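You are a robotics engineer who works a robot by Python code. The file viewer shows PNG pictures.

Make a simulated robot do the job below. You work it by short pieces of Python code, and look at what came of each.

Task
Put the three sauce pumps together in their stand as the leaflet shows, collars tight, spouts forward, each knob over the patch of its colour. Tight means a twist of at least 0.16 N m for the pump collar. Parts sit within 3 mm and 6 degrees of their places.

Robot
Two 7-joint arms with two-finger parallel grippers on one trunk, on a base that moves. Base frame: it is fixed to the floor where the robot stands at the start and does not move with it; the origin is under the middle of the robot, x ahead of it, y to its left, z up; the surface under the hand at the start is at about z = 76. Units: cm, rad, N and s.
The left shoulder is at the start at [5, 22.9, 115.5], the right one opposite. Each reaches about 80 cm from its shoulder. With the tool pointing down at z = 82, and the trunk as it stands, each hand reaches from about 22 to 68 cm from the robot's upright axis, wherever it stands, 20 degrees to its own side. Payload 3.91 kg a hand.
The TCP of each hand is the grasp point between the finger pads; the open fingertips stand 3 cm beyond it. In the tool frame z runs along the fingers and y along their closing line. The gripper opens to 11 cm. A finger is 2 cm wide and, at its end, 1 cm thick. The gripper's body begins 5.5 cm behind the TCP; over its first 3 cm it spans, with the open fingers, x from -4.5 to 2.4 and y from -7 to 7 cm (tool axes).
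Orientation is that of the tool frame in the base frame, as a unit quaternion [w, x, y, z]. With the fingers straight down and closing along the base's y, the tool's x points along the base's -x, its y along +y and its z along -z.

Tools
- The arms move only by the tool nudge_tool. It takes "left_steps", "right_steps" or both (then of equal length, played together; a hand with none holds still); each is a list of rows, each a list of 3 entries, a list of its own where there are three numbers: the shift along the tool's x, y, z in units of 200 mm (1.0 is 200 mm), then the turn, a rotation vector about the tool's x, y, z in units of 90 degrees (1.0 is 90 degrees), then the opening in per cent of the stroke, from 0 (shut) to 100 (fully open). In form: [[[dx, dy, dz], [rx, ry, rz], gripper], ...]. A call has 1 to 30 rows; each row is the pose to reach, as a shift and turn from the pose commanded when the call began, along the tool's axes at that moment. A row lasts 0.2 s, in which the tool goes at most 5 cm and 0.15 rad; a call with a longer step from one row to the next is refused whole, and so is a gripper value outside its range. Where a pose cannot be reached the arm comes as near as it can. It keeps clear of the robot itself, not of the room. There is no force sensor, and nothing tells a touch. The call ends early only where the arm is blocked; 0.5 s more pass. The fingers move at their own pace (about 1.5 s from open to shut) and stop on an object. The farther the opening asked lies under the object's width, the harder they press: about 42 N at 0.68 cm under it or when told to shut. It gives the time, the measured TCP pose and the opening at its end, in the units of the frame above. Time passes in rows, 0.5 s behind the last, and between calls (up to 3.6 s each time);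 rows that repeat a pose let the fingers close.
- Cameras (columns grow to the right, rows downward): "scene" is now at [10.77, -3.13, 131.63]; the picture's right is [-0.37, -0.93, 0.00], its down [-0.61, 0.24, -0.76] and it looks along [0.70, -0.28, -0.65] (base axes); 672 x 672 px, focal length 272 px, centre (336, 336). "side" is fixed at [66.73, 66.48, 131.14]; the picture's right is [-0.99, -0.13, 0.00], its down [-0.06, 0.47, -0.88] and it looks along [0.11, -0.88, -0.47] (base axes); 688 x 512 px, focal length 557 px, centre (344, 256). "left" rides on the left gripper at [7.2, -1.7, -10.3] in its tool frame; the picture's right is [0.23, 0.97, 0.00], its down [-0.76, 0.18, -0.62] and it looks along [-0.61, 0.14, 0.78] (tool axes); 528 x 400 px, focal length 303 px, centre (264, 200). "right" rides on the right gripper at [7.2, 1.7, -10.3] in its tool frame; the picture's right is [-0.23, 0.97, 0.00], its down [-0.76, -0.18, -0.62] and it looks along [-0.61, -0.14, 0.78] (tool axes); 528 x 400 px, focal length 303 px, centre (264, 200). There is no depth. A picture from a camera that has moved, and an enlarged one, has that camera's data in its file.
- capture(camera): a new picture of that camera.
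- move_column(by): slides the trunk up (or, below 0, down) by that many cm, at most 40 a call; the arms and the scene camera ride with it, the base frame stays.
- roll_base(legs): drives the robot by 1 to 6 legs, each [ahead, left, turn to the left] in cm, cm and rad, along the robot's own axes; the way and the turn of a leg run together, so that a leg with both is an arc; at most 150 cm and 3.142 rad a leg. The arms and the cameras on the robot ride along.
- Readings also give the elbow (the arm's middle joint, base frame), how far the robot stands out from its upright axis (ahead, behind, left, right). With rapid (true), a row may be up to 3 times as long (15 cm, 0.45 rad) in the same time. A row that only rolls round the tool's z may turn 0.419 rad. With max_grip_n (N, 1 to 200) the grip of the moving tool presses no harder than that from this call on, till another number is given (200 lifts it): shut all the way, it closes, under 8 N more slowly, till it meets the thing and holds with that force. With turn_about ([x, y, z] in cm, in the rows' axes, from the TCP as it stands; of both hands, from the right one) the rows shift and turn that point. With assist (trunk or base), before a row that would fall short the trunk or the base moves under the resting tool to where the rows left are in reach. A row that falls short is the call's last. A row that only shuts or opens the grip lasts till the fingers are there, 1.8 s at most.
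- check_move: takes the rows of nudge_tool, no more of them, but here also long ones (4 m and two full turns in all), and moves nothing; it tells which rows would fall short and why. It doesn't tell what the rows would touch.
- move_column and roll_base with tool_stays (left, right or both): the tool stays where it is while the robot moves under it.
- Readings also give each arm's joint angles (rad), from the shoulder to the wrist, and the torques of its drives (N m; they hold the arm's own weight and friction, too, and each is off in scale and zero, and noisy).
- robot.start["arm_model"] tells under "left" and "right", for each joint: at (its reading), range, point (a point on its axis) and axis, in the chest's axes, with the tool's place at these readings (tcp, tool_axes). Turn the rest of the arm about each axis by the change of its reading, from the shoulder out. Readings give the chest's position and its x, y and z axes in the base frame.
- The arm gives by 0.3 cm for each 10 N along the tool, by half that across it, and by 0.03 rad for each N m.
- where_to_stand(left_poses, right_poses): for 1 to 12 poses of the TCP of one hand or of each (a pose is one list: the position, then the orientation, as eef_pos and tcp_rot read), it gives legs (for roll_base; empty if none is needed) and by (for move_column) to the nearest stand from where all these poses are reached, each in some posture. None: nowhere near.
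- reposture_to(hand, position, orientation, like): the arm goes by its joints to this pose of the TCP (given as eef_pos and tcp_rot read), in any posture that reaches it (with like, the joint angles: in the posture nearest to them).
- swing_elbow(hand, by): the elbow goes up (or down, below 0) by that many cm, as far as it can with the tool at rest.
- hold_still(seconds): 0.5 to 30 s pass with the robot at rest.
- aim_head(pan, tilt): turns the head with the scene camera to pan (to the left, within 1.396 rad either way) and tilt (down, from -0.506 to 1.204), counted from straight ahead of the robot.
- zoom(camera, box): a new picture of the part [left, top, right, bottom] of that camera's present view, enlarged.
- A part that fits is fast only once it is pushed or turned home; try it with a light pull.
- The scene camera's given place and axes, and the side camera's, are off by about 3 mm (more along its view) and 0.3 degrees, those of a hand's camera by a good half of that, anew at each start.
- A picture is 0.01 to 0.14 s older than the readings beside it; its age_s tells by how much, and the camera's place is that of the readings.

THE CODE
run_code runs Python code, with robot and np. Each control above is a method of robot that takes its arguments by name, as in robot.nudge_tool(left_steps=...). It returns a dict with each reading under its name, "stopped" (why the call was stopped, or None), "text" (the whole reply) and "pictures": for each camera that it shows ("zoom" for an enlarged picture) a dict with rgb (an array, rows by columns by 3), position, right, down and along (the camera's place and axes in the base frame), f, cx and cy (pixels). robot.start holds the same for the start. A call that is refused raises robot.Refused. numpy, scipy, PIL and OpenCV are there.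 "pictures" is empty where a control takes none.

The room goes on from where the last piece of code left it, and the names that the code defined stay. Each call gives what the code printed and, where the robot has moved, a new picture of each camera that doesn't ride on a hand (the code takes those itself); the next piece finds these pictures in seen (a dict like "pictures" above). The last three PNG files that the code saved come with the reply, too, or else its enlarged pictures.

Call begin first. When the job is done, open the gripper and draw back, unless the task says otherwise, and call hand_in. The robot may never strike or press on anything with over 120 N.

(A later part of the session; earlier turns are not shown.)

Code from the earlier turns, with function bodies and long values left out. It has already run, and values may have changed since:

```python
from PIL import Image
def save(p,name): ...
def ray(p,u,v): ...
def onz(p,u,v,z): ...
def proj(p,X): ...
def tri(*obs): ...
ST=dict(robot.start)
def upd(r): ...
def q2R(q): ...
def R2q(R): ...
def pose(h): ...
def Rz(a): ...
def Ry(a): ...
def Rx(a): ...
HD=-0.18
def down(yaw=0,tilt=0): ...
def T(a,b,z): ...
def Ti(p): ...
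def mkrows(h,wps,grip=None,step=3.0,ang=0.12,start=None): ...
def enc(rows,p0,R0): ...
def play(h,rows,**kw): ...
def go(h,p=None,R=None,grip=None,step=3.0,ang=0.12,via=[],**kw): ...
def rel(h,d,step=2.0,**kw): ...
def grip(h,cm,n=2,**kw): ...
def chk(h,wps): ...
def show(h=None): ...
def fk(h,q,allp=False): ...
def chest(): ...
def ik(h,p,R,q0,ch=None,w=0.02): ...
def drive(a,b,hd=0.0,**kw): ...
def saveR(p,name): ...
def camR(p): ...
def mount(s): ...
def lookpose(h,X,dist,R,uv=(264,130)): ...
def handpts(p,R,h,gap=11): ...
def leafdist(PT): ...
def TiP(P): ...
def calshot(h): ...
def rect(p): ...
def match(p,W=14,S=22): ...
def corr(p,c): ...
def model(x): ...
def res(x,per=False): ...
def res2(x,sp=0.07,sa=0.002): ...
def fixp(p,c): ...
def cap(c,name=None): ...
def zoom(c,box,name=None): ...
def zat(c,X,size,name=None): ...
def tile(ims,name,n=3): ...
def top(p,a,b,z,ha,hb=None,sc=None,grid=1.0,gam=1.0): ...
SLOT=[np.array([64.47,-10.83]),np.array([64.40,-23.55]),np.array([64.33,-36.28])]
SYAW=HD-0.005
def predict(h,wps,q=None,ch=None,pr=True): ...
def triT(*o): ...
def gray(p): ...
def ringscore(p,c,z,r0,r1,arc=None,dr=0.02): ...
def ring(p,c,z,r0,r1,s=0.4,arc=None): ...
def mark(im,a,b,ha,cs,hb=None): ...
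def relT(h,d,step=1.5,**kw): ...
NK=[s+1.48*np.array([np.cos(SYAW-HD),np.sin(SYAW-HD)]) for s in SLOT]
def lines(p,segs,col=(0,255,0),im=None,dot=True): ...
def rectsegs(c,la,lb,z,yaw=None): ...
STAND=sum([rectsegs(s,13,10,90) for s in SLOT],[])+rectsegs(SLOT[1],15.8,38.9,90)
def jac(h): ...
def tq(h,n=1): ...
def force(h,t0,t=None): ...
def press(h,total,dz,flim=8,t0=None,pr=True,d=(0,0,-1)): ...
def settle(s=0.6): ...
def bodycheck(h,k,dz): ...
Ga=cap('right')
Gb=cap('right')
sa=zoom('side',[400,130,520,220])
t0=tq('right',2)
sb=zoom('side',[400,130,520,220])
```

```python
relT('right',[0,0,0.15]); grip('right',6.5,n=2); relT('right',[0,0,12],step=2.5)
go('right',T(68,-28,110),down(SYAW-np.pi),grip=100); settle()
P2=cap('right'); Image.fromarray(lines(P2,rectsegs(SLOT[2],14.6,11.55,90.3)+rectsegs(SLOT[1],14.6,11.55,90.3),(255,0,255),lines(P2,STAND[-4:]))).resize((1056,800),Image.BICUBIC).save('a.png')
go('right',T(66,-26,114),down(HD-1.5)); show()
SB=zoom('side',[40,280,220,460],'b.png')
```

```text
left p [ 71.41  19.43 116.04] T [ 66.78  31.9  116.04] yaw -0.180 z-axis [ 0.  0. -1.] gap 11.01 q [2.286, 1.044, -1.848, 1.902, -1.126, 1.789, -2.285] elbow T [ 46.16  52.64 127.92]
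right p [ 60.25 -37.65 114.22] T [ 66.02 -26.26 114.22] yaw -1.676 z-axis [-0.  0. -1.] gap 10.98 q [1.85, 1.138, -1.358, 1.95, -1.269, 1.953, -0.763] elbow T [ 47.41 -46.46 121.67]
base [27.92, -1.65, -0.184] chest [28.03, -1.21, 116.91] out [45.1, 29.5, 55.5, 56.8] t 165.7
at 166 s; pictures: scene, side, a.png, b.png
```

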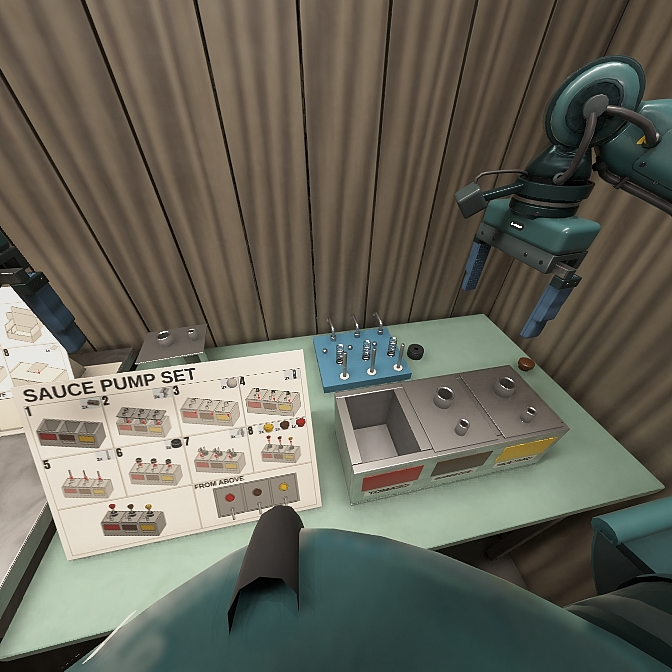

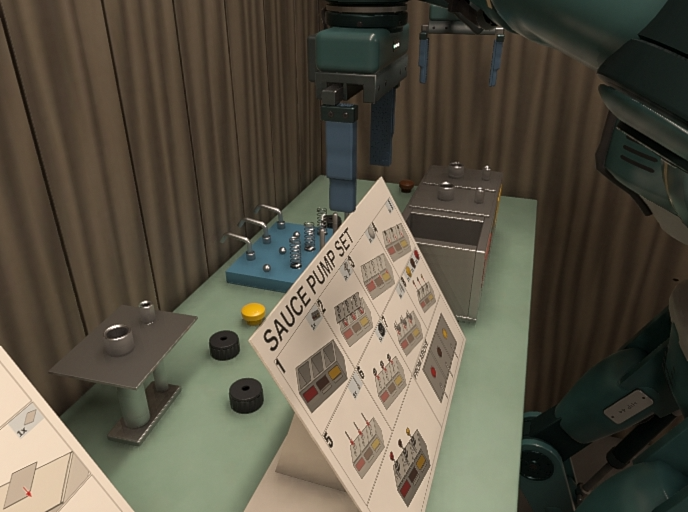

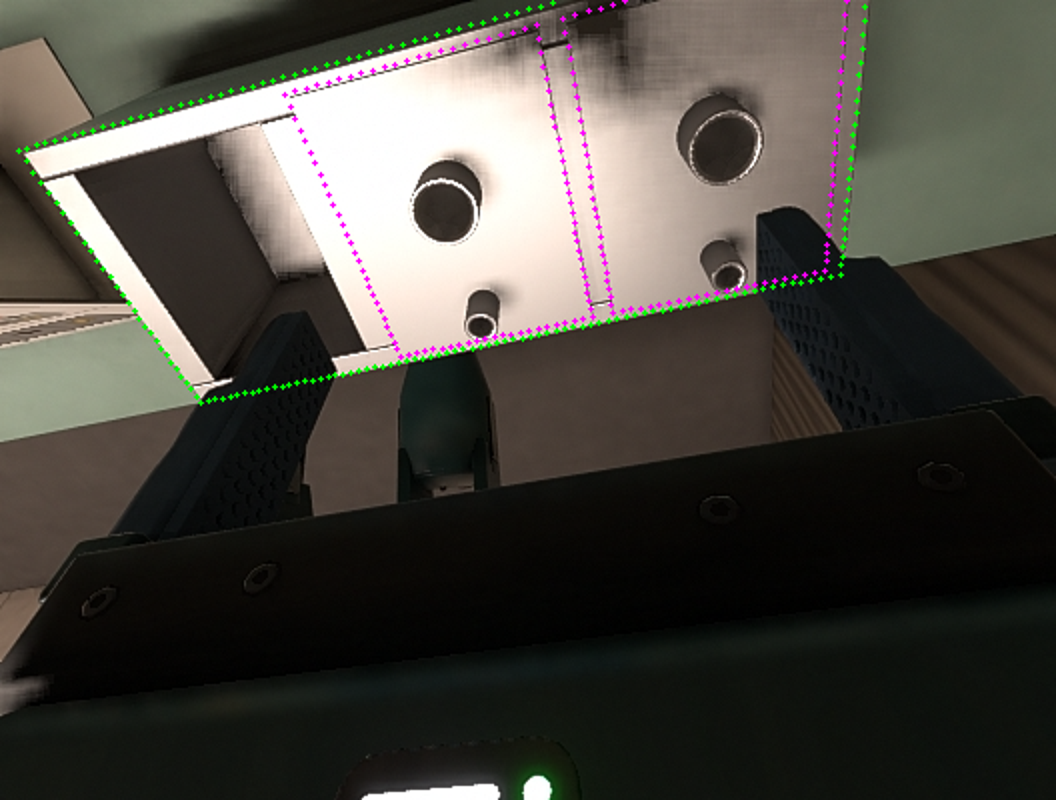

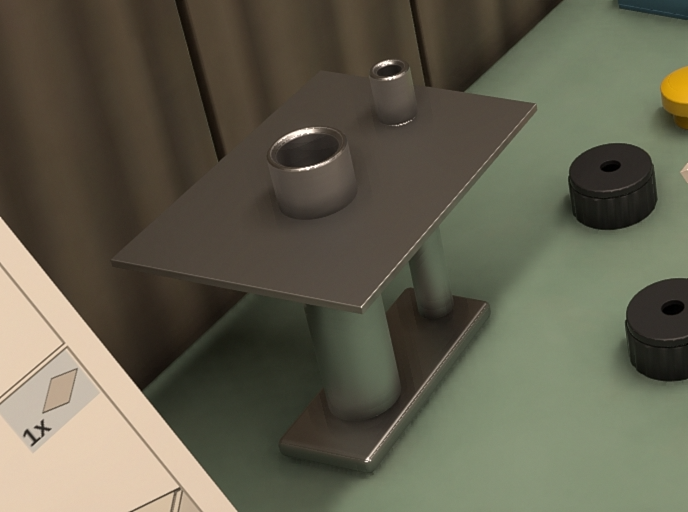

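```python
nk=Ti(onz(SB,310,147,90.88)); ol=Ti(onz(SB,390,68,90.88)); print(nk,ol,np.arctan2(*(ol-nk)[1::-1]))
def chT(a,b,z,hd=0): return T(a,b,z),Rz(HD+hd)
for base in [(34,5,117,0),(35,8,122,0),(33,8,122,-0.3)]:
    ch=chT(*base); print(base)
    q=predict('left',[(T(92,25,112),down(HD+1.4)),(T(nk[0],nk[1],104),down(HD+1.4)),(T(nk[0],nk[1],92),down(HD+1.4))],ch=ch)
    q=predict('left',[(T(nk[0]-3,nk[1],109),down(HD+1.4)),(T(85,-10,109),down(HD+.5)),(T(66,-11,109),down(HD)),(T(66,-11,93.8),down(HD))],q,ch=ch)
```

```text
[97.13 32.38 90.88] [97.6  25.97 90.88] -1.496920537542018
(34, 5, 117, 0)
left q [ 1.63  0.39 -2.06  0.71 -1.17  1.32 -1.49] err 0.00 elbow [ 68.38  37.98 117.81] min b 14.2 leaflet 7.7
left q [ 1.61 -0.24 -1.73  1.49 -1.52  1.4  -1.42] err 1.05 elbow [ 68.62  18.55 117.69] min b -18.6 leaflet 5.2
(35, 8, 122, 0)
left q [ 1.56  0.35 -2.08  0.75 -1.19  1.22 -1.41] err 0.00 elbow [ 69.68  40.   120.62] min b 14.2 leaflet 10.0
left q [ 1.49 -0.36 -1.8   1.35 -1.6   1.36 -1.43] err 2.22 elbow [ 68.26  18.29 119.22] min b -18.6 leaflet 5.2
(33, 8, 122, -0.3)
left q [ 1.66  0.86 -2.15  1.12 -1.28  1.15 -1.26] err 0.00 elbow [ 71.75  43.38 122.82] min b 13.7 leaflet 12.0
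left q [ 1.7  -0.07 -2.    1.58 -1.43  1.13 -1.25] err 0.00 elbow [ 72.64  15.54 125.28] min b -18.6 leaflet 5.2
at 166 s; pictures: none, as the robot has not moved
```

```python
upd(robot.move_column(by=5))
drive(34,8,-0.27)
go('left',T(86,26,112),down(HD+0.3)); settle(); B1=zat('left',T(97.3,31,89),27); show('left')
go('left',T(94,26,105),down(HD+1.2)); settle(); B2=zat('left',T(97.3,31,89),27)
go('left',T(96,28,103),down(HD+2.0)); settle(); B3=zat('left',T(97.3,31,89),27); show()
tile([B1,B2,B3],'a.png')
```

```text
STOPPED: stopped in leg 1: the robot was blocked (the scanner: something stands in the base's way); the commanded pose is now the measured one
at [31.23  6.62  0.  ] 0.0
left p [ 89.33  10.19 111.98] T [ 86.06  26.02 111.98] yaw 0.122 z-axis [-0.  0. -1.] gap 11.01 q [1.958, 0.552, -1.904, 1.314, -1.225, 1.541, -2.14] elbow T [ 61.81  44.04 131.2 ]
base [31.91, 0.92, -0.18] chest [31.85, 0.61, 121.31] out [59.5, 29.5, 44.7, 56.7] t 172.8
left p [ 99.49  10.3  102.88] T [ 96.04  27.95 102.88] yaw 1.812 z-axis [ 0.  0. -1.] gap 11.01 q [1.695, 0.223, -2.018, 0.553, -1.15, 1.461, -0.871] elbow T [ 66.78  34.73 124.5 ]
right p [ 63.9  -35.84 119.32] T [ 69.28 -23.82 119.32] yaw -1.678 z-axis [-0.  0. -1.] gap 10.98 q [1.88, 1.134, -1.379, 1.939, -1.257, 1.957, -0.761] elbow T [ 50.31 -43.91 126.07]
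base [31.91, 0.92, -0.18] chest [31.85, 0.61, 121.34] out [71.8, 29.5, 34.8, 56.7] t 177.7
at 178 s; pictures: scene, side, a.png
```

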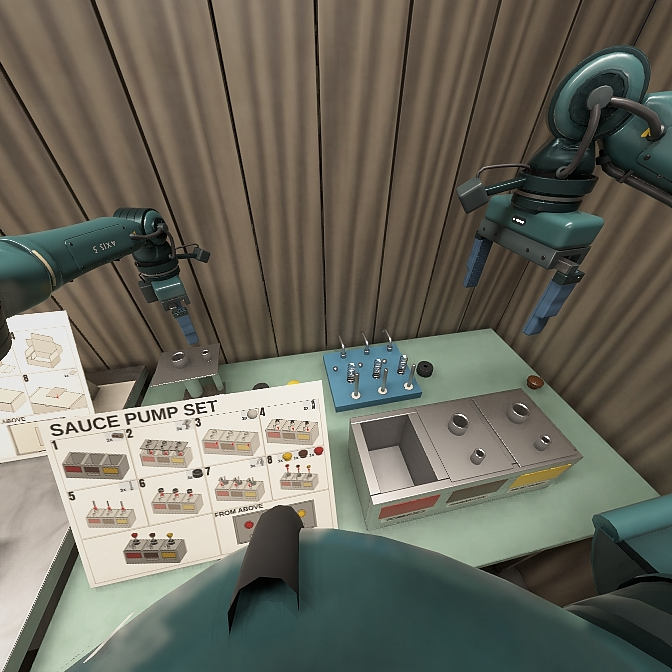

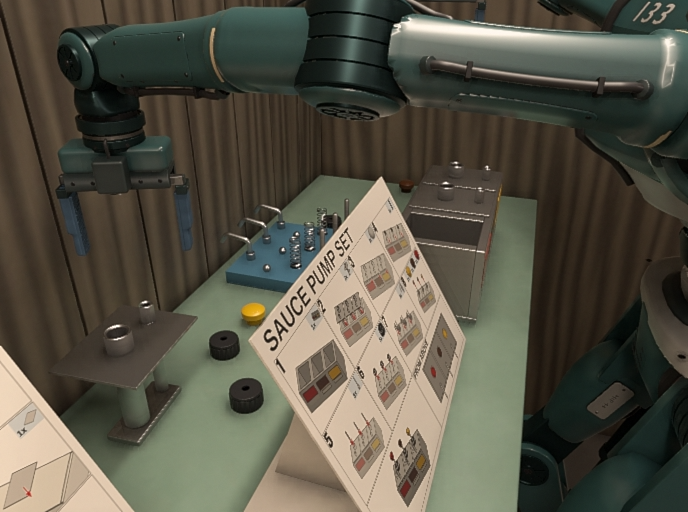

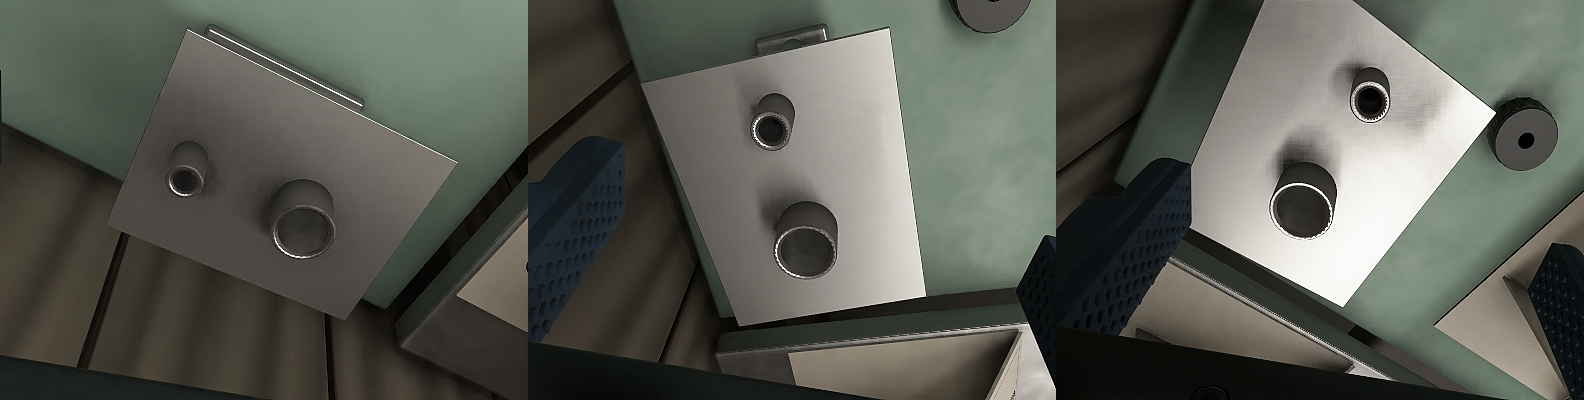

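```python
c1=triT((B1,187,29),(B2,889-528,28),(B3,1495-1056,113))
c2=triT((B1,108,226),(B2,642-528,82))
c3=triT((B1,346,319),(B2,738-528,326))
c4=triT((B1,457,162),(B2,926-528,296),(B3,1344-1056,306))
nk=triT((B1,304,233),(B2,806-528,252),(B3,1301-1056,211))
ol=triT((B1,185,181),(B2,770-528,130),(B3,1370-1056,102))
cen=(c1+c2+c3+c4)/4; ax=(c1+c2-c3-c4); ang=np.arctan2(ax[1],ax[0]); print(cen,ang,np.arctan2(*(ol-nk)[1::-1]))
NKs=np.array([ring(b,nk,90.88,1.1,1.75) for b in (B1,B2,B3)]); print(NKs)
nk2=NKs.mean(0); YAW=HD+ang+np.pi
go('left',T(92,28,106),down(YAW))
r=upd(robot.roll_base(legs=[[0,0,-0.3]],tool_stays='left')); show()
q=predict('left',[(T(*nk2,104),down(YAW)),(T(*nk2,91.9),down(YAW))])
q=predict('left',[(T(*nk2,104),down(YAW)),(T(92,nk2[1],109),down(YAW)),(T(85,-11,109),down(HD+.3)),(T(66,-11,109),down(HD)),(T(66,-11,93.8),down(HD))],q)
```

```text
[91.65 23.92 88.39] [0.03 0.02 0.04]
[103.09  24.63  88.45] [0.1 0.1]
[102.45  39.37  88.02] [0.04 0.04]
[90.74 38.33 88.51] [0.02 0.03 0.05]
[96.86 33.05 90.92] [0.04 0.05 0.01]
[97.24 26.74 90.93] [0.01 0.04 0.04]
[96.98 31.56 88.35] -1.518007078190639 -1.5101682952913016
[[96.94 33.07]
 [96.86 33.12]
 [96.8  33.12]]
STOPPED: stopped in leg 1: the robot was blocked (the scanner: something stands in the base's way); the commanded pose is now the measured one
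left p [ 95.44  11.06 106.04] T [ 91.92  27.97 106.04] yaw 1.448 z-axis [-0.  0. -1.] gap 11.01 q [1.869, 0.461, -2.07, 1.025, -1.15, 1.415, -1.021] elbow T [ 64.69  40.81 128.97]
right p [ 62.81 -36.74 119.15] T [ 68.37 -24.9  119.15] yaw -1.711 z-axis [-0.  0. -1.] gap 10.98 q [1.881, 1.134, -1.379, 1.939, -1.257, 1.957, -0.761] elbow T [ 48.55 -44.36 126.34]
base [32.1, 0.68, -0.208] chest [31.85, 0.61, 121.33] out [67.1, 29.5, 42.3, 56.7] t 181.6
left q [ 1.46  0.22 -2.04  0.28 -1.12  1.33 -1.45] err 0.00 elbow [ 67.43  33.17 117.08] min b 20.3 leaflet 7.0
left q [ 1.49 -0.25 -1.77  1.35 -1.6   1.38 -1.5 ] err 2.76 elbow [ 66.04  18.49 118.68] min b -18.4 leaflet 5.2
at 182 s; pictures: scene, side
```

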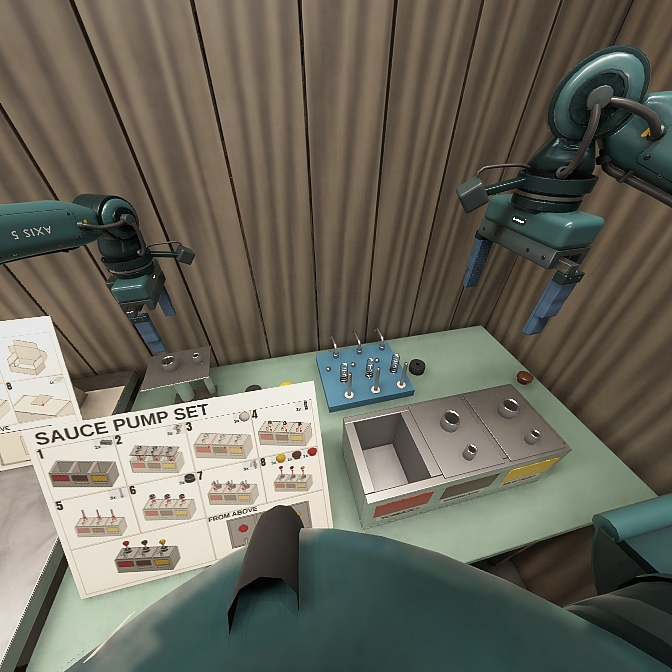

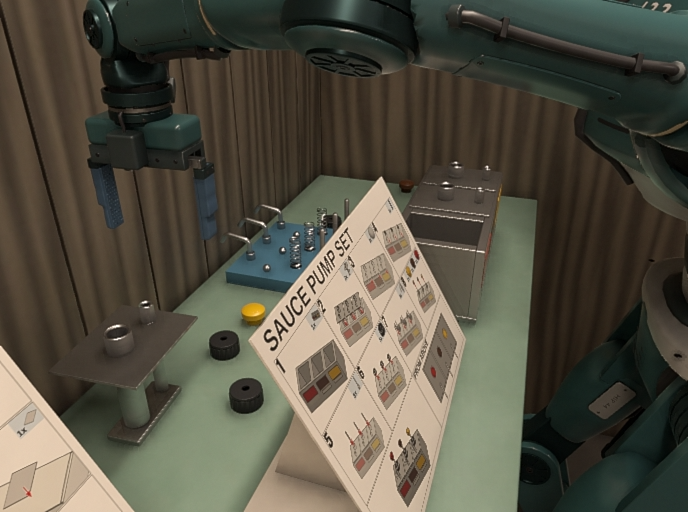

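```python
print(chk('left',[(T(*nk2,100),down(YAW)),(T(*nk2,95.5),down(YAW)),(T(*nk2,91.9),down(YAW))]))
print(chk('left',[(T(*nk2,91.9),down(YAW)),(T(*nk2,96),down(YAW)),(T(92,30,106),down(YAW)),(T(88,10,109),down(YAW-.5)),(T(83,-10,109),down(HD+.3)),(T(66,-11,109),down(HD))]))
```

```text
every row is in reach
left hand would fall short: row 5 (row 5: joint 2 at its end (1 is at the shoulder); short by 1.1 cm and 0.035 rad; another posture of the arm reaches the last pose; with assist the robot looks for a place from which the rows are in reach)
at 182 s; pictures: scene, side
```

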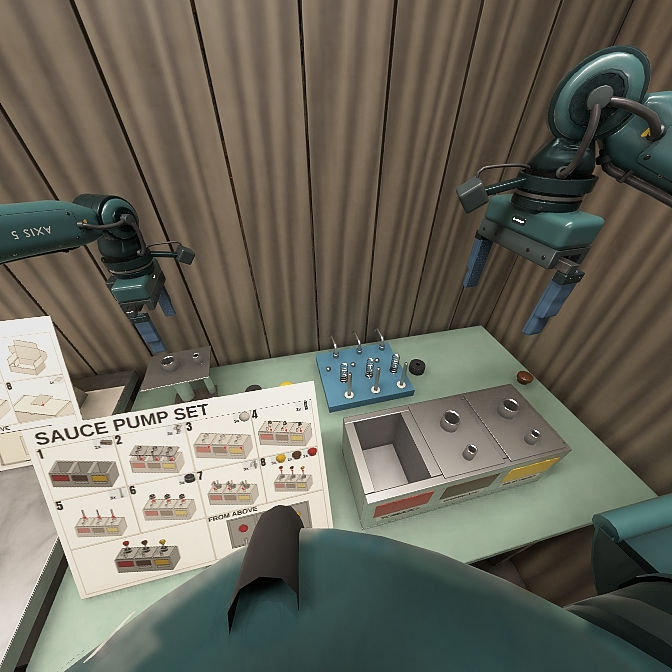

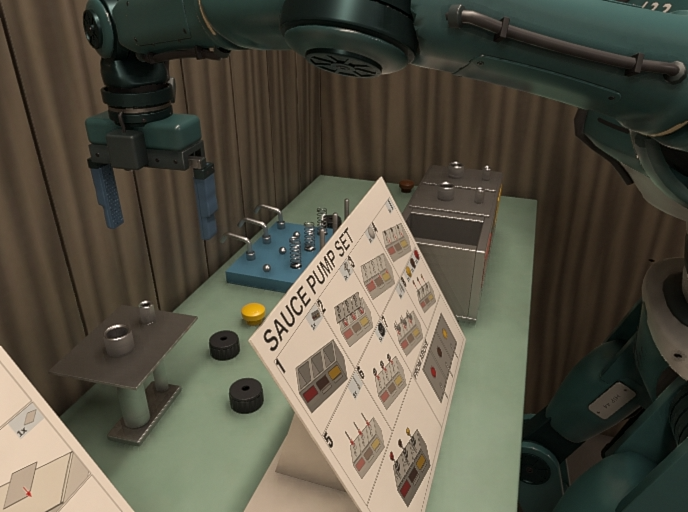

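```python
def clear(h):
    c,Rc=chest(); pts=c+fk(h,ST[h+'_joint angles'],True)[2]@Rc.T; A=TiP(np.vstack([np.linspace(pts[1],pts[3],8),np.linspace(pts[3],pts[5],12)]))
    print('leaflet room: arm %.1f hand %.1f'%(leafdist(A).min()-6.5,leafdist(TiP(handpts(*pose(h),h,ST[h+'_finger_gap']))).min()))
go('left',T(*nk2,100),down(YAW),grip=55,step=2); clear('left')
go('left',T(*nk2,95.5),down(YAW),step=1.5); settle(); show('left'); clear('left')
B4=zat('left',T(*nk2,90.9),12); n4=ring(B4,nk2,90.88,1.1,1.75)
print(n4,'tool',Ti(B4['tool'][0]))
tile([cap('left'),mark(top(B4,*nk2,90.88,3,gam=.7),*nk2,3,[(n4,1.6)])],'a.png')
```

```text
leaflet room: arm 12.5 hand 17.6
left p [101.26  15.18  95.42] T [96.91 33.06 95.42] yaw 1.439 z-axis [ 0.01  0.01 -1.  ] gap 6.06 q [1.548, 0.283, -2.037, 0.426, -1.15, 1.358, -1.386] elbow T [ 67.26  34.96 119.75]
base [32.1, 0.68, -0.208] chest [31.85, 0.61, 121.33] out [70.6, 29.5, 36.1, 56.7] t 184.8
leaflet room: arm 9.3 hand 17.6
[96.88 33.15] tool [97.01 32.99 95.45]
at 185 s; pictures: scene, side, a.png
```

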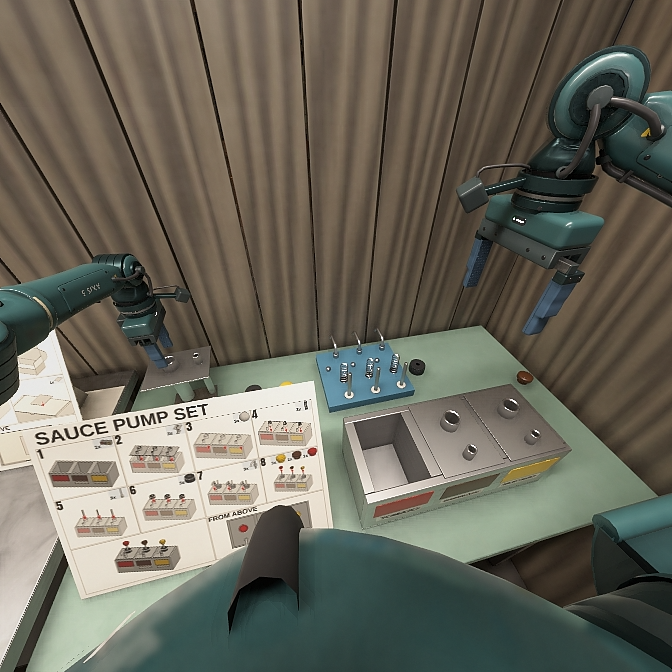

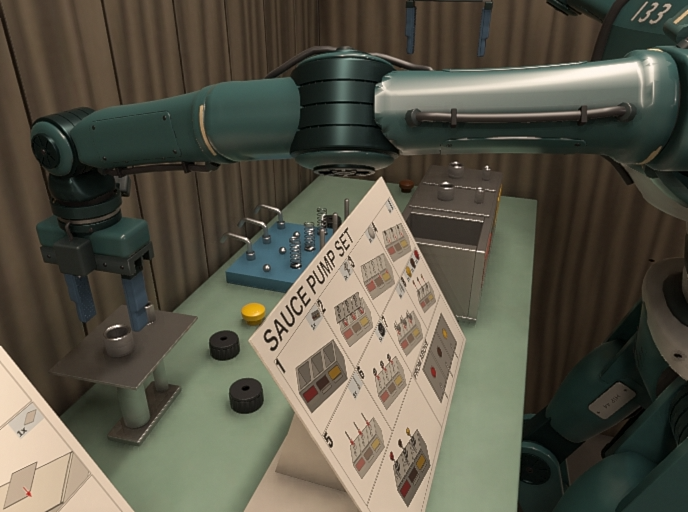

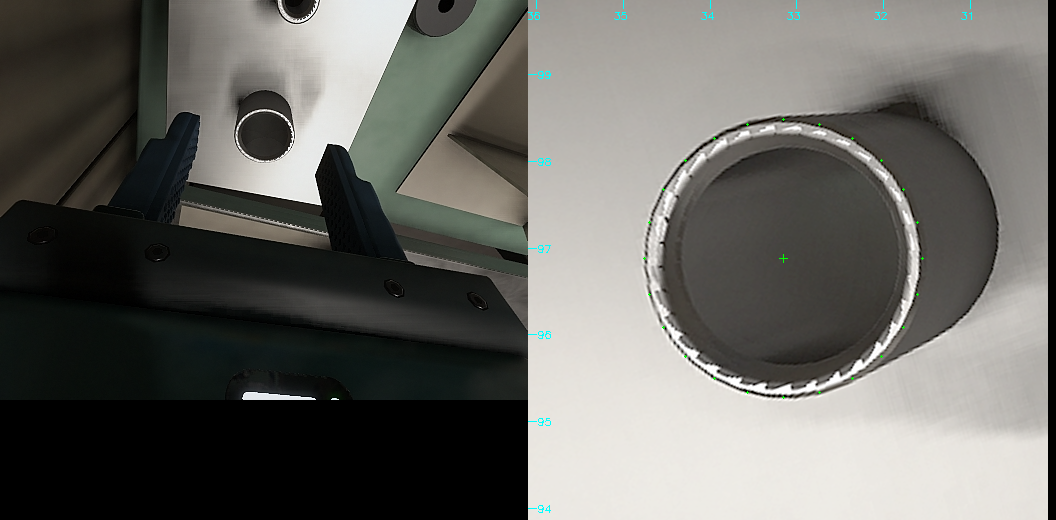

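```python
def drive(a,b,hd=0.0,**kw):
    x,y,th=ST['robot x, y, heading']; P=T(a,b,0); d=Rz(-th)@(P-np.array([x,y,0])); dt=HD+hd-th
    legs=[]
    if np.hypot(d[0],d[1])>0.3: legs.append([float(d[0]),float(d[1]),0.])
    if abs(dt)>0.004: legs.append([0.,0.,float(dt)])
    r=upd(robot.roll_base(legs=legs,**kw)); x,y,th=ST['robot x, y, heading']; print('at',Ti([x,y,0]),th-HD)
    if r.get('stopped'): raise RuntimeError('base stopped')
    return r
relT('left',[-0.1,0.1,91.88-95.45],step=1.0); clear('left')
print(grip('left',0,n=3)); show('left')
G1=cap('left')
relT('left',[-0.5,0,3],step=1.0); G2=cap('left')
go('left',T(93,31,104),down(YAW),step=2)
go('left',T(89,24,109.5),down(YAW),step=2); clear('left')
go('right',T(84,-32,119),down(HD-1.5))
drive(29,-5); show(); clear('left')
G3=cap('left'); tile([G1,G2,G3],'a.png')
```

```text
leaflet room: arm 6.4 hand 17.4
3.2
left p [101.19  15.12  91.76] T [96.85 32.99 91.76] yaw 1.439 z-axis [ 0.    0.01 -1.  ] gap 3.2 q [1.459, 0.225, -2.023, 0.297, -1.147, 1.328, -1.447] elbow T [ 67.38  33.39 117.24]
base [32.1, 0.68, -0.208] chest [31.84, 0.61, 121.33] out [70.5, 29.5, 34.9, 56.7] t 187.2
leaflet room: arm 21.1 hand 14.7
at [28.63 -5.1   0.  ] -0.007000000000000006
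left p [ 87.11  -1.32 109.46] T [ 85.94  14.3  109.46] yaw 1.473 z-axis [ 0.    0.01 -1.  ] gap 3.2 q [1.96, 0.464, -2.047, 1.192, -1.141, 1.445, -0.869] elbow T [ 60.8   30.36 131.38]
right p [ 73.55 -55.93 118.96] T [ 82.37 -41.86 118.96] yaw -1.650 z-axis [ 0. -0. -1.] gap 10.98 q [1.908, 0.827, -1.592, 1.155, -1.454, 1.871, -1.332] elbow T [ 54.78 -49.49 128.92]
base [27.25, -10.14, -0.187] chest [27.41, -10.05, 121.63] out [63.0, 29.5, 42.6, 50.3] t 195.3
leaflet room: arm 20.7 hand 11.7
at 195 s; pictures: scene, side, a.png
```

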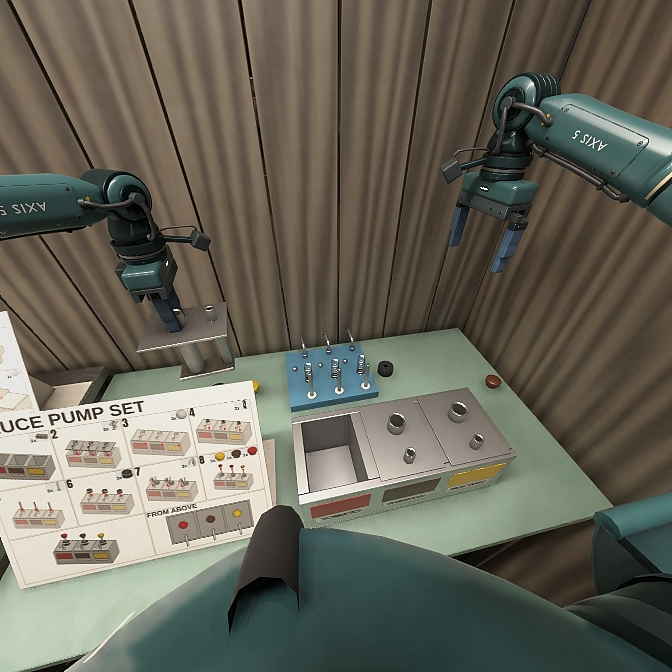

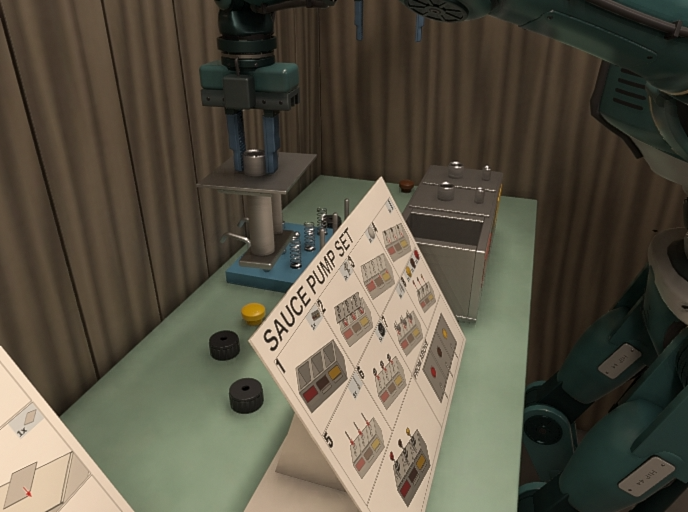

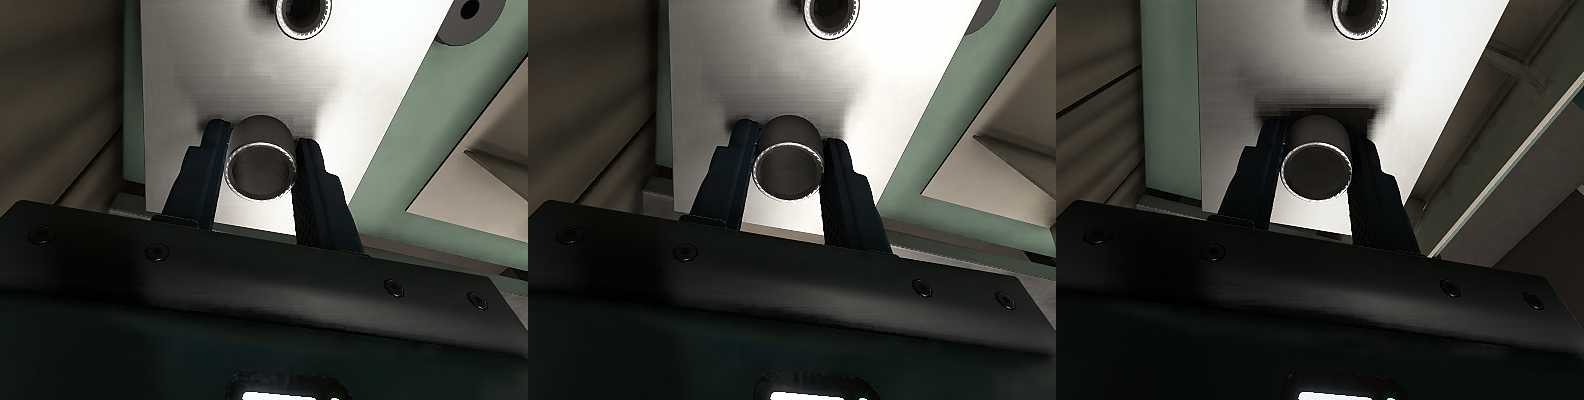

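```python
W=[(T(82,-8,109.5),down(HD+1.2)),(T(78,-11,109.5),down(HD)),(T(*NK[0],109.5),down(SYAW))]
print(chk('left',W+[(T(*NK[0],93.8),down(SYAW))])); predict('left',W+[(T(*NK[0],93.8),down(SYAW))])
for p,R in W: go('left',p,R,step=2,ang=0.08); clear('left')
show('left')
go('left',T(*NK[0],104),down(SYAW),step=1.5); clear('left')
zoom('side',[380,80,540,260],'c.png');
```

```text
every row is in reach
left q [ 1.72  0.02 -2.    1.67 -1.45  1.13 -1.55] err 0.00 elbow [ 64.66  16.48 125.3 ] min b -19.4 leaflet 5.1
leaflet room: arm 20.3 hand 11.6
leaflet room: arm 20.0 hand 11.9
leaflet room: arm 21.8 hand 11.9
left p [ 62.89 -22.31 109.64] T [ 65.87 -10.69 109.64] yaw -0.192 z-axis [ 0. -0. -1.] gap 3.2 q [1.963, 0.098, -1.749, 1.689, -1.197, 1.398, -1.625] elbow T [ 62.69  18.86 133.16]
base [27.24, -10.14, -0.187] chest [27.39, -10.05, 121.58] out [60.9, 29.5, 29.5, 50.3] t 203.5
leaflet room: arm 17.1 hand 8.5
at 205 s; pictures: scene, side, c.png
```

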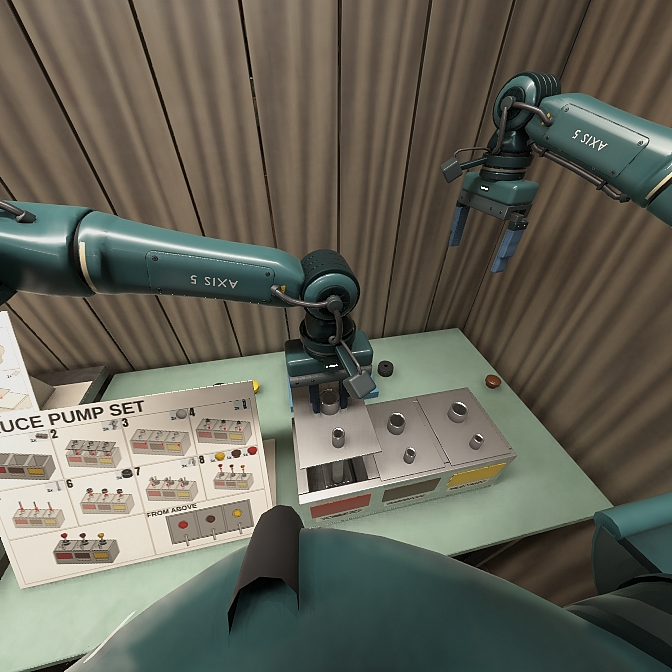

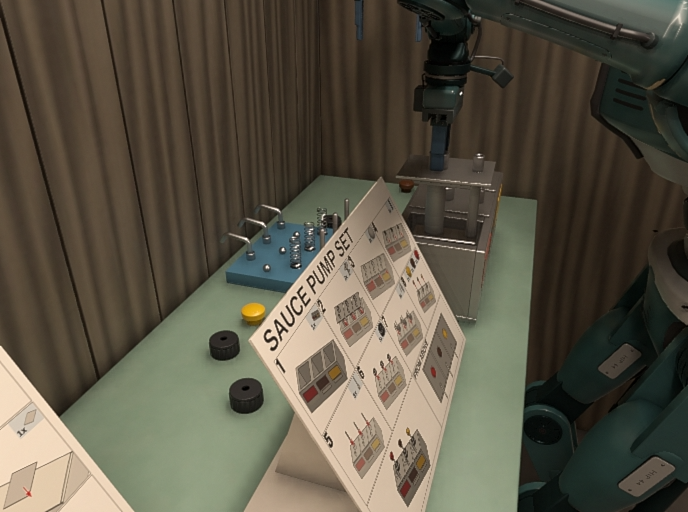

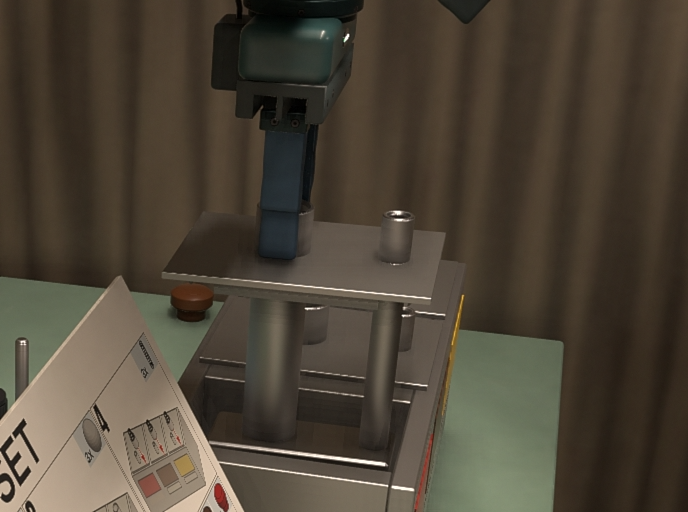

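```python
go('left',T(NK[0][0]-0.1,NK[0][1],96.3),down(SYAW),step=1.5); show('left'); clear('left')
bodycheck('left',0,0.92)
```

```text
left p [ 62.97 -22.49  96.2 ] T [ 65.98 -10.85  96.2 ] yaw -0.180 z-axis [-0.  0. -1.] gap 3.2 q [1.77, 0.03, -1.962, 1.686, -1.401, 1.173, -1.559] elbow T [ 64.35  16.87 126.73]
base [27.24, -10.14, -0.187] chest [27.43, -10.02, 121.31] out [60.9, 29.5, 29.5, 50.2] t 206.4
leaflet room: arm 11.0 hand 5.2
neck [ 66.12 -10.87] tool [ 65.99 -10.82  96.33] target [ 65.95 -10.84]
at 207 s; pictures: scene, side, a.png, b.png
```

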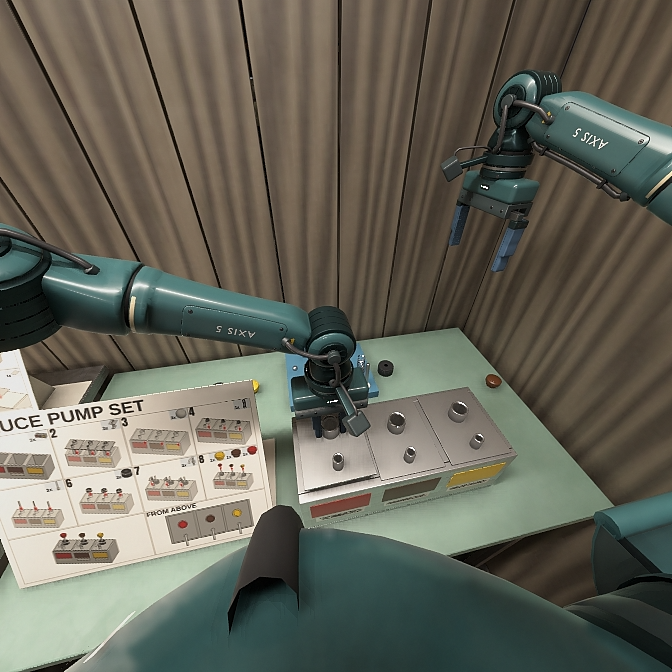

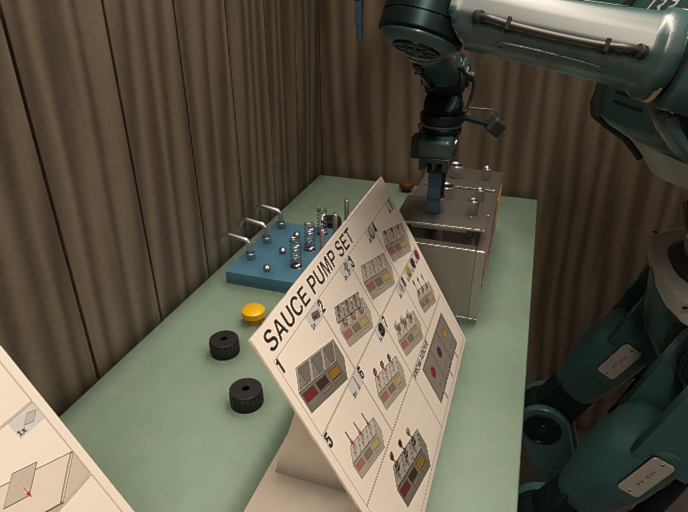

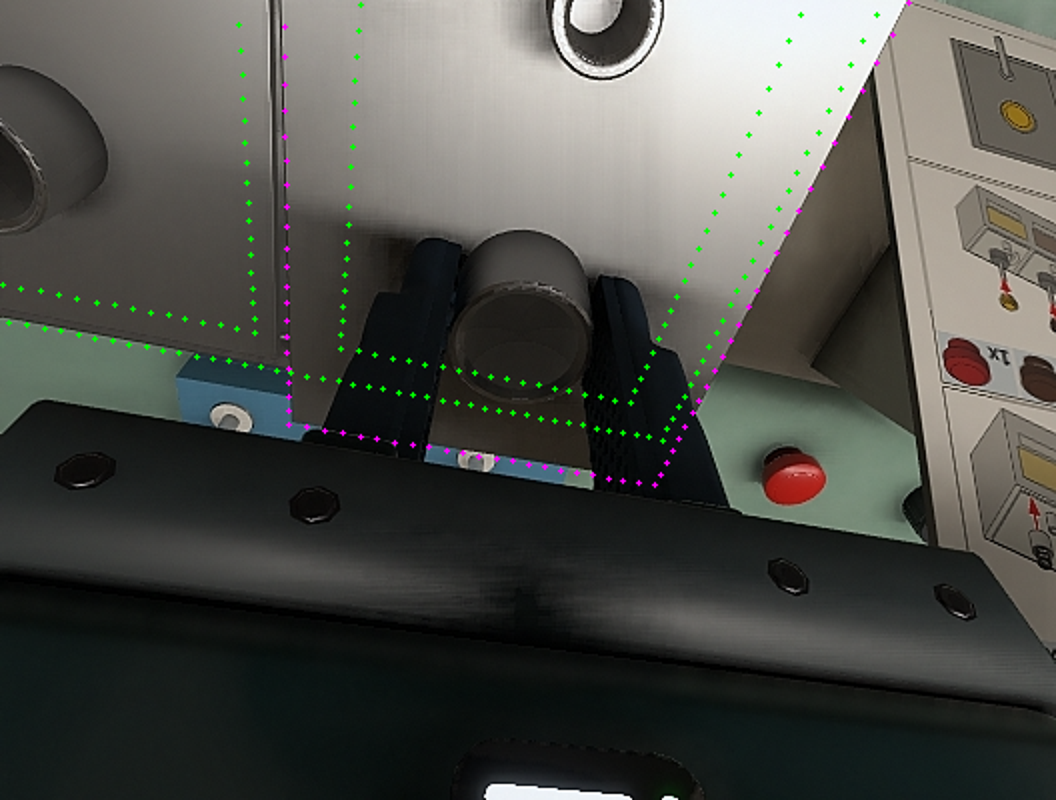

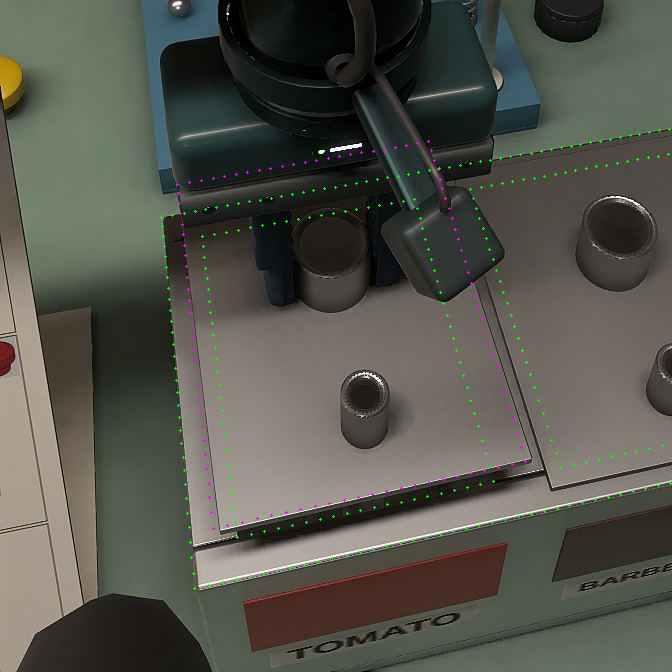

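```python
relT('left',[-0.27,0.02,-0.7]); t0=tq('left',2)
d,F=press('left',2.4,0.3,flim=8,t0=t0)
zoom('side',[385,150,515,248],'c.png')
if pose('left')[0][2]<93.9:
    relT('left',[0,0,0.15]); grip('left',6.5,n=2); relT('left',[0,0,14],step=2.5); settle(); print('released')
    zoom('side',[385,150,515,248],'c.png')
```

```text
0.30 [ 65.58 -10.76  95.43] [-0.31  1.37  1.41 -0.16  0.06  0.  ]
0.60 [ 65.76 -10.68  95.  ] [-0.33  1.29  1.5  -0.18  0.    0.  ]
0.90 [ 65.88 -10.75  94.72] [-0.14  1.57  1.37 -0.22  0.05  0.  ]
1.20 [ 65.76 -10.88  94.45] [ 0.71  0.62  0.99 -0.02  0.22 -0.03]
1.50 [ 65.72 -10.66  94.23] [ 1.66  1.67  2.15 -0.43 -0.03  0.  ]
1.80 [ 65.86 -10.86  93.91] [ 3.64  2.14  5.88 -0.36  0.02 -0.1 ]
2.10 [ 65.77 -10.81  93.62] [ 3.46  1.2   3.02 -0.43  0.09 -0.09]
2.40 [ 65.77 -10.82  93.62] [ 3.79  1.42 10.04 -0.14  0.23 -0.07]
released
at 215 s; pictures: scene, side, c.png
```

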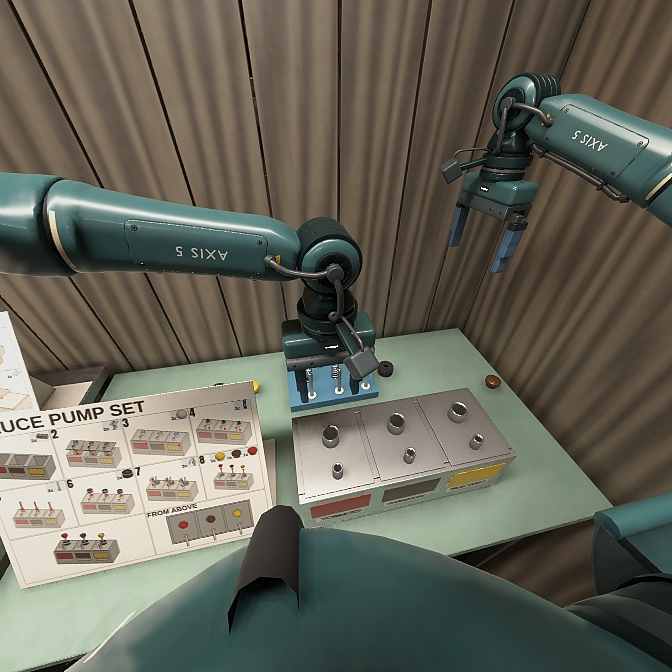

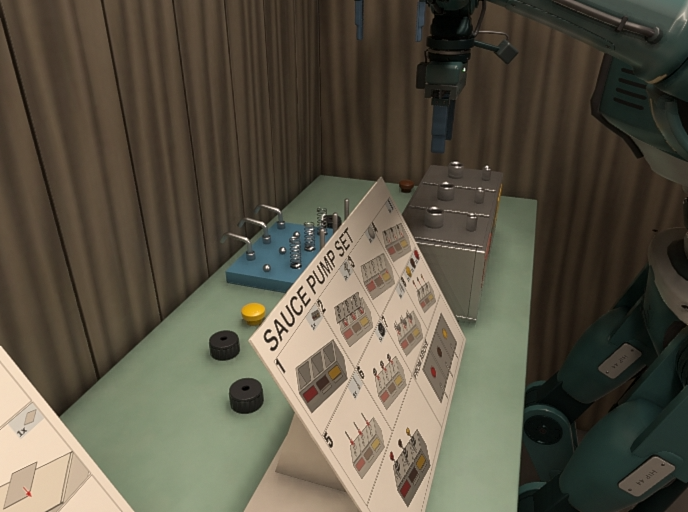

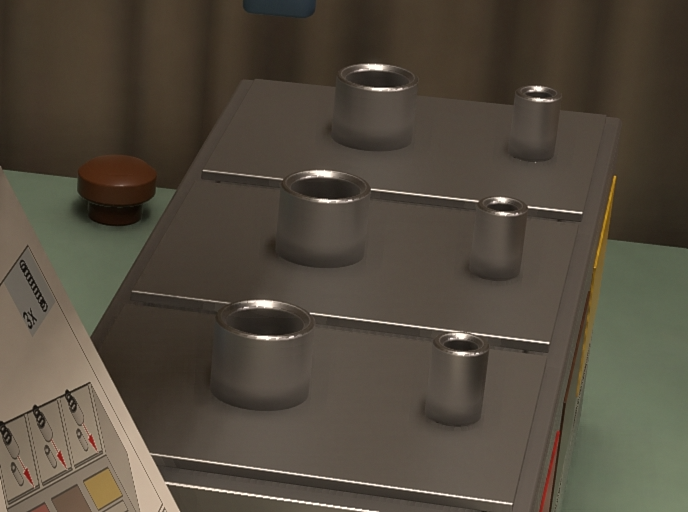

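```python
go('right',T(80,-46,119),down(HD-1.5))
VN=[]
for P,yaw in [((61,-13,108),0),((62,-24,108),0),((66,-26,108),1.2),((70,-22,108),2.6)]:
    go('left',T(*P),down(HD+yaw),grip=100); settle(); VN.append(cap('left')); 
    row=[]
    for k in range(3):
        for nm,c,r0,r1 in (('n',NK[k],1.1,1.75),('o',NK[k]-[6.28,0],.4,1.0)):
            u,v=proj(VN[-1],T(*c,92.8))
            if 25<u<500 and 25<v<215:
                z=zat('left',T(*c,92.8),7); x=ring(z,c,92.8,r0,r1); row.append((nm,k,x,z))
    VN[-1]['det']=row; print(P,[(a,b,c) for a,b,c,d in row])
show('left')
tile(VN,'a.png',2)
```

```text
(61, -13, 108) [('n', 0, array([ 65.99, -10.74])), ('o', 0, array([ 59.71, -10.8 ])), ('n', 1, array([ 65.97, -23.54]))]
(62, -24, 108) [('n', 0, array([ 65.84, -10.93])), ('o', 0, array([ 59.55, -10.92])), ('n', 1, array([ 65.81, -23.67])), ('o', 1, array([ 59.53, -23.63])), ('n', 2, array([ 65.7 , -36.42]))]
(66, -26, 108) [('o', 0, array([ 59.67, -10.89])), ('n', 1, array([ 65.93, -23.65])), ('o', 1, array([ 59.62, -23.6 ]))]
(70, -22, 108) [('n', 0, array([ 66.02, -10.83])), ('o', 0, array([ 59.71, -10.81])), ('n', 1, array([ 65.98, -23.59])), ('o', 1, array([ 59.66, -23.55])), ('n', 2, array([ 65.87, -36.39])), ('o', 2, array([ 59.5 , -36.36]))]
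left p [ 65.27 -34.23 108.14] T [ 70.34 -21.99 108.14] yaw 2.420 z-axis [ 0.   -0.01 -1.  ] gap 10.97 q [1.822, -0.286, -1.721, 1.11, -1.26, 1.48, 0.824] elbow T [ 62.1    7.29 128.95]
base [27.24, -10.14, -0.187] chest [27.48, -10.09, 122.03] out [58.3, 29.5, 29.5, 52.9] t 226.3
at 226 s; pictures: scene, side, a.png
```

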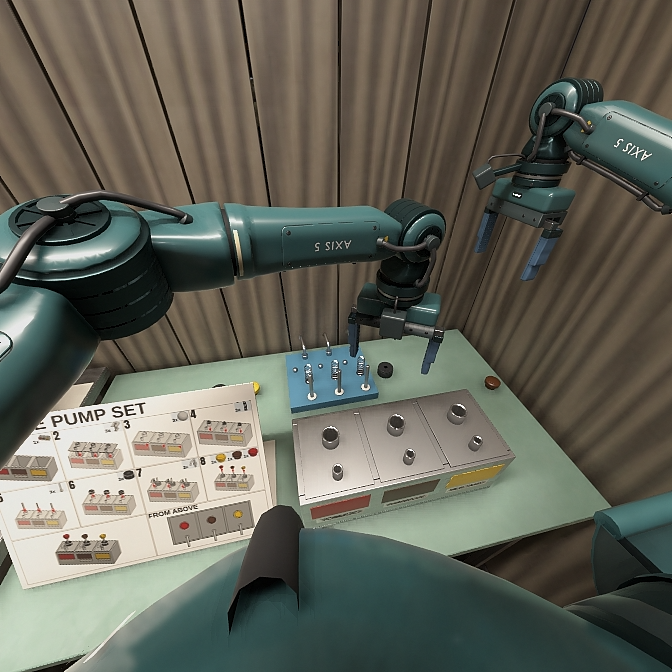

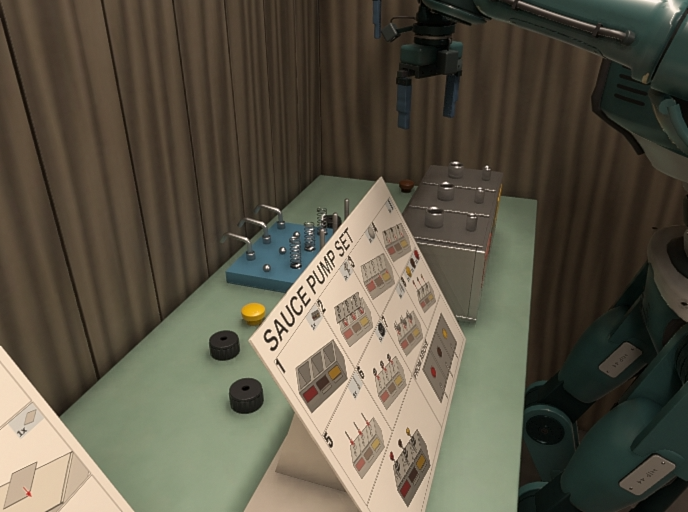

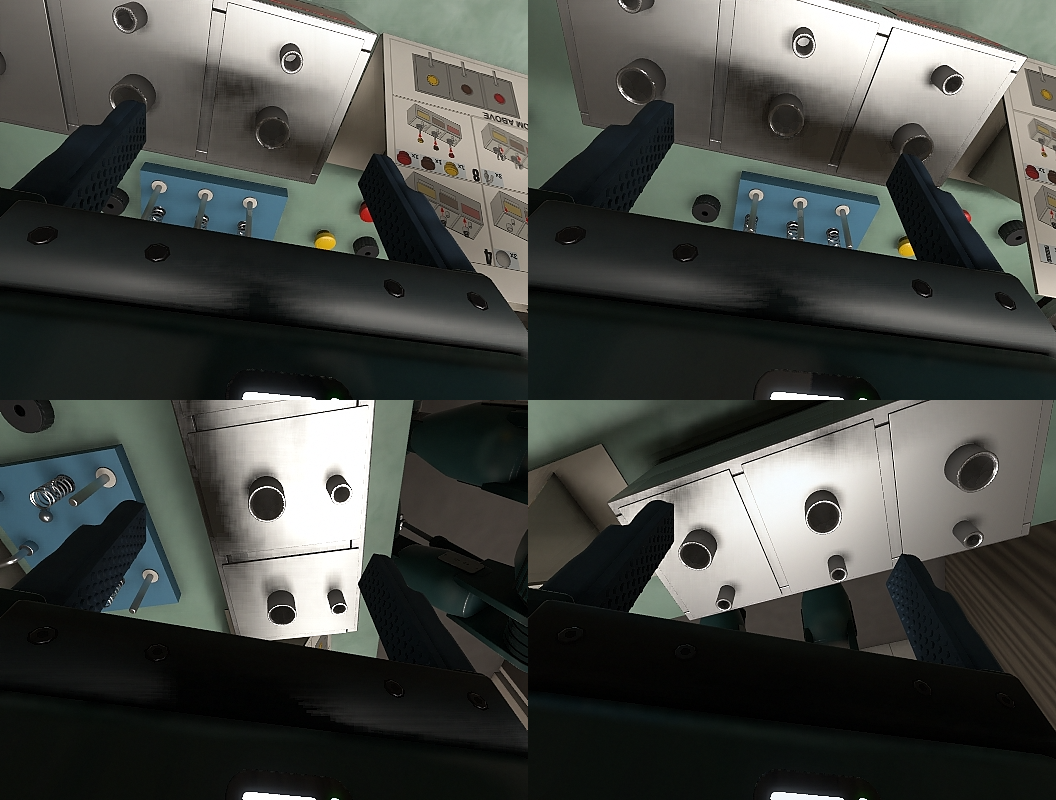

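```python
NECK=[np.array([65.95,-10.83]),np.array([65.92,-23.61]),np.array([65.81,-36.39])]
OUT=[np.array([59.66,-10.85]),np.array([59.62,-23.57]),np.array([59.47,-36.37])]
VT=[]
for P,yaw,tilt in [((84,-18,102),1.4,0),((82,-15,103),0.,0),((88,-8,102),-0.7,0)]:
    go('left',T(*P),down(HD+yaw,tilt),grip=100); settle(); clear('left'); VT.append(zoom('left',[84,0,444,273]))
show('left')
for i,v in enumerate(VT): Image.fromarray(v['rgb'].astype(np.uint8)).resize((1056,800),Image.BICUBIC).save('abc'[i]+'.png')
```

```text
!! short 2.1190843607478866 0.14111325901093538 time: 228.6
left_eef_pos: [77.43, -32.55, 102.7]
left_tcp_rot: [0.002, -0.629, 0.777, -0.001]
left_finger_gap: 10.97
left_joint angles: [1.574, -0.403, -1.607, 0.482, -1.539, 1.553, -0.712]
left_joint torques: [17.0, -1.45, 3.95, 1.33, -0.09, 0.09, 0.35]
left_elbow: [61.37, -7.02, 121.76]
left hand out of reach, approached as far as the arm can: row 9 (row 9: joint 2 at its end (1 is at the should
Traceback (most recent call last):
  File "code48", line 6, in <module>
    go('left',T(*P),down(HD+yaw,tilt),grip=100); settle(); clear('left'); VT.append(zoom('left',[84,0,444,273]))
    ~~^^^^^^^^^^^^^^^^^^^^^^^^^^^^^^^^^^^^^^^^^
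  File "code6", line 49, in go
    return play(h,mkrows(h,list(via)+[(p,R)],grip,step,ang),**kw)
  File "code6", line 46, in play
    print('!! short',e,ea,r['text'][:400]); raise RuntimeError('move fell short')
                                            ^^^^^^^^^^^^^^^^^^^^^^^^^^^^^^^^^^^^^
RuntimeError: move fell short
at 229 s; pictures: scene, side
```

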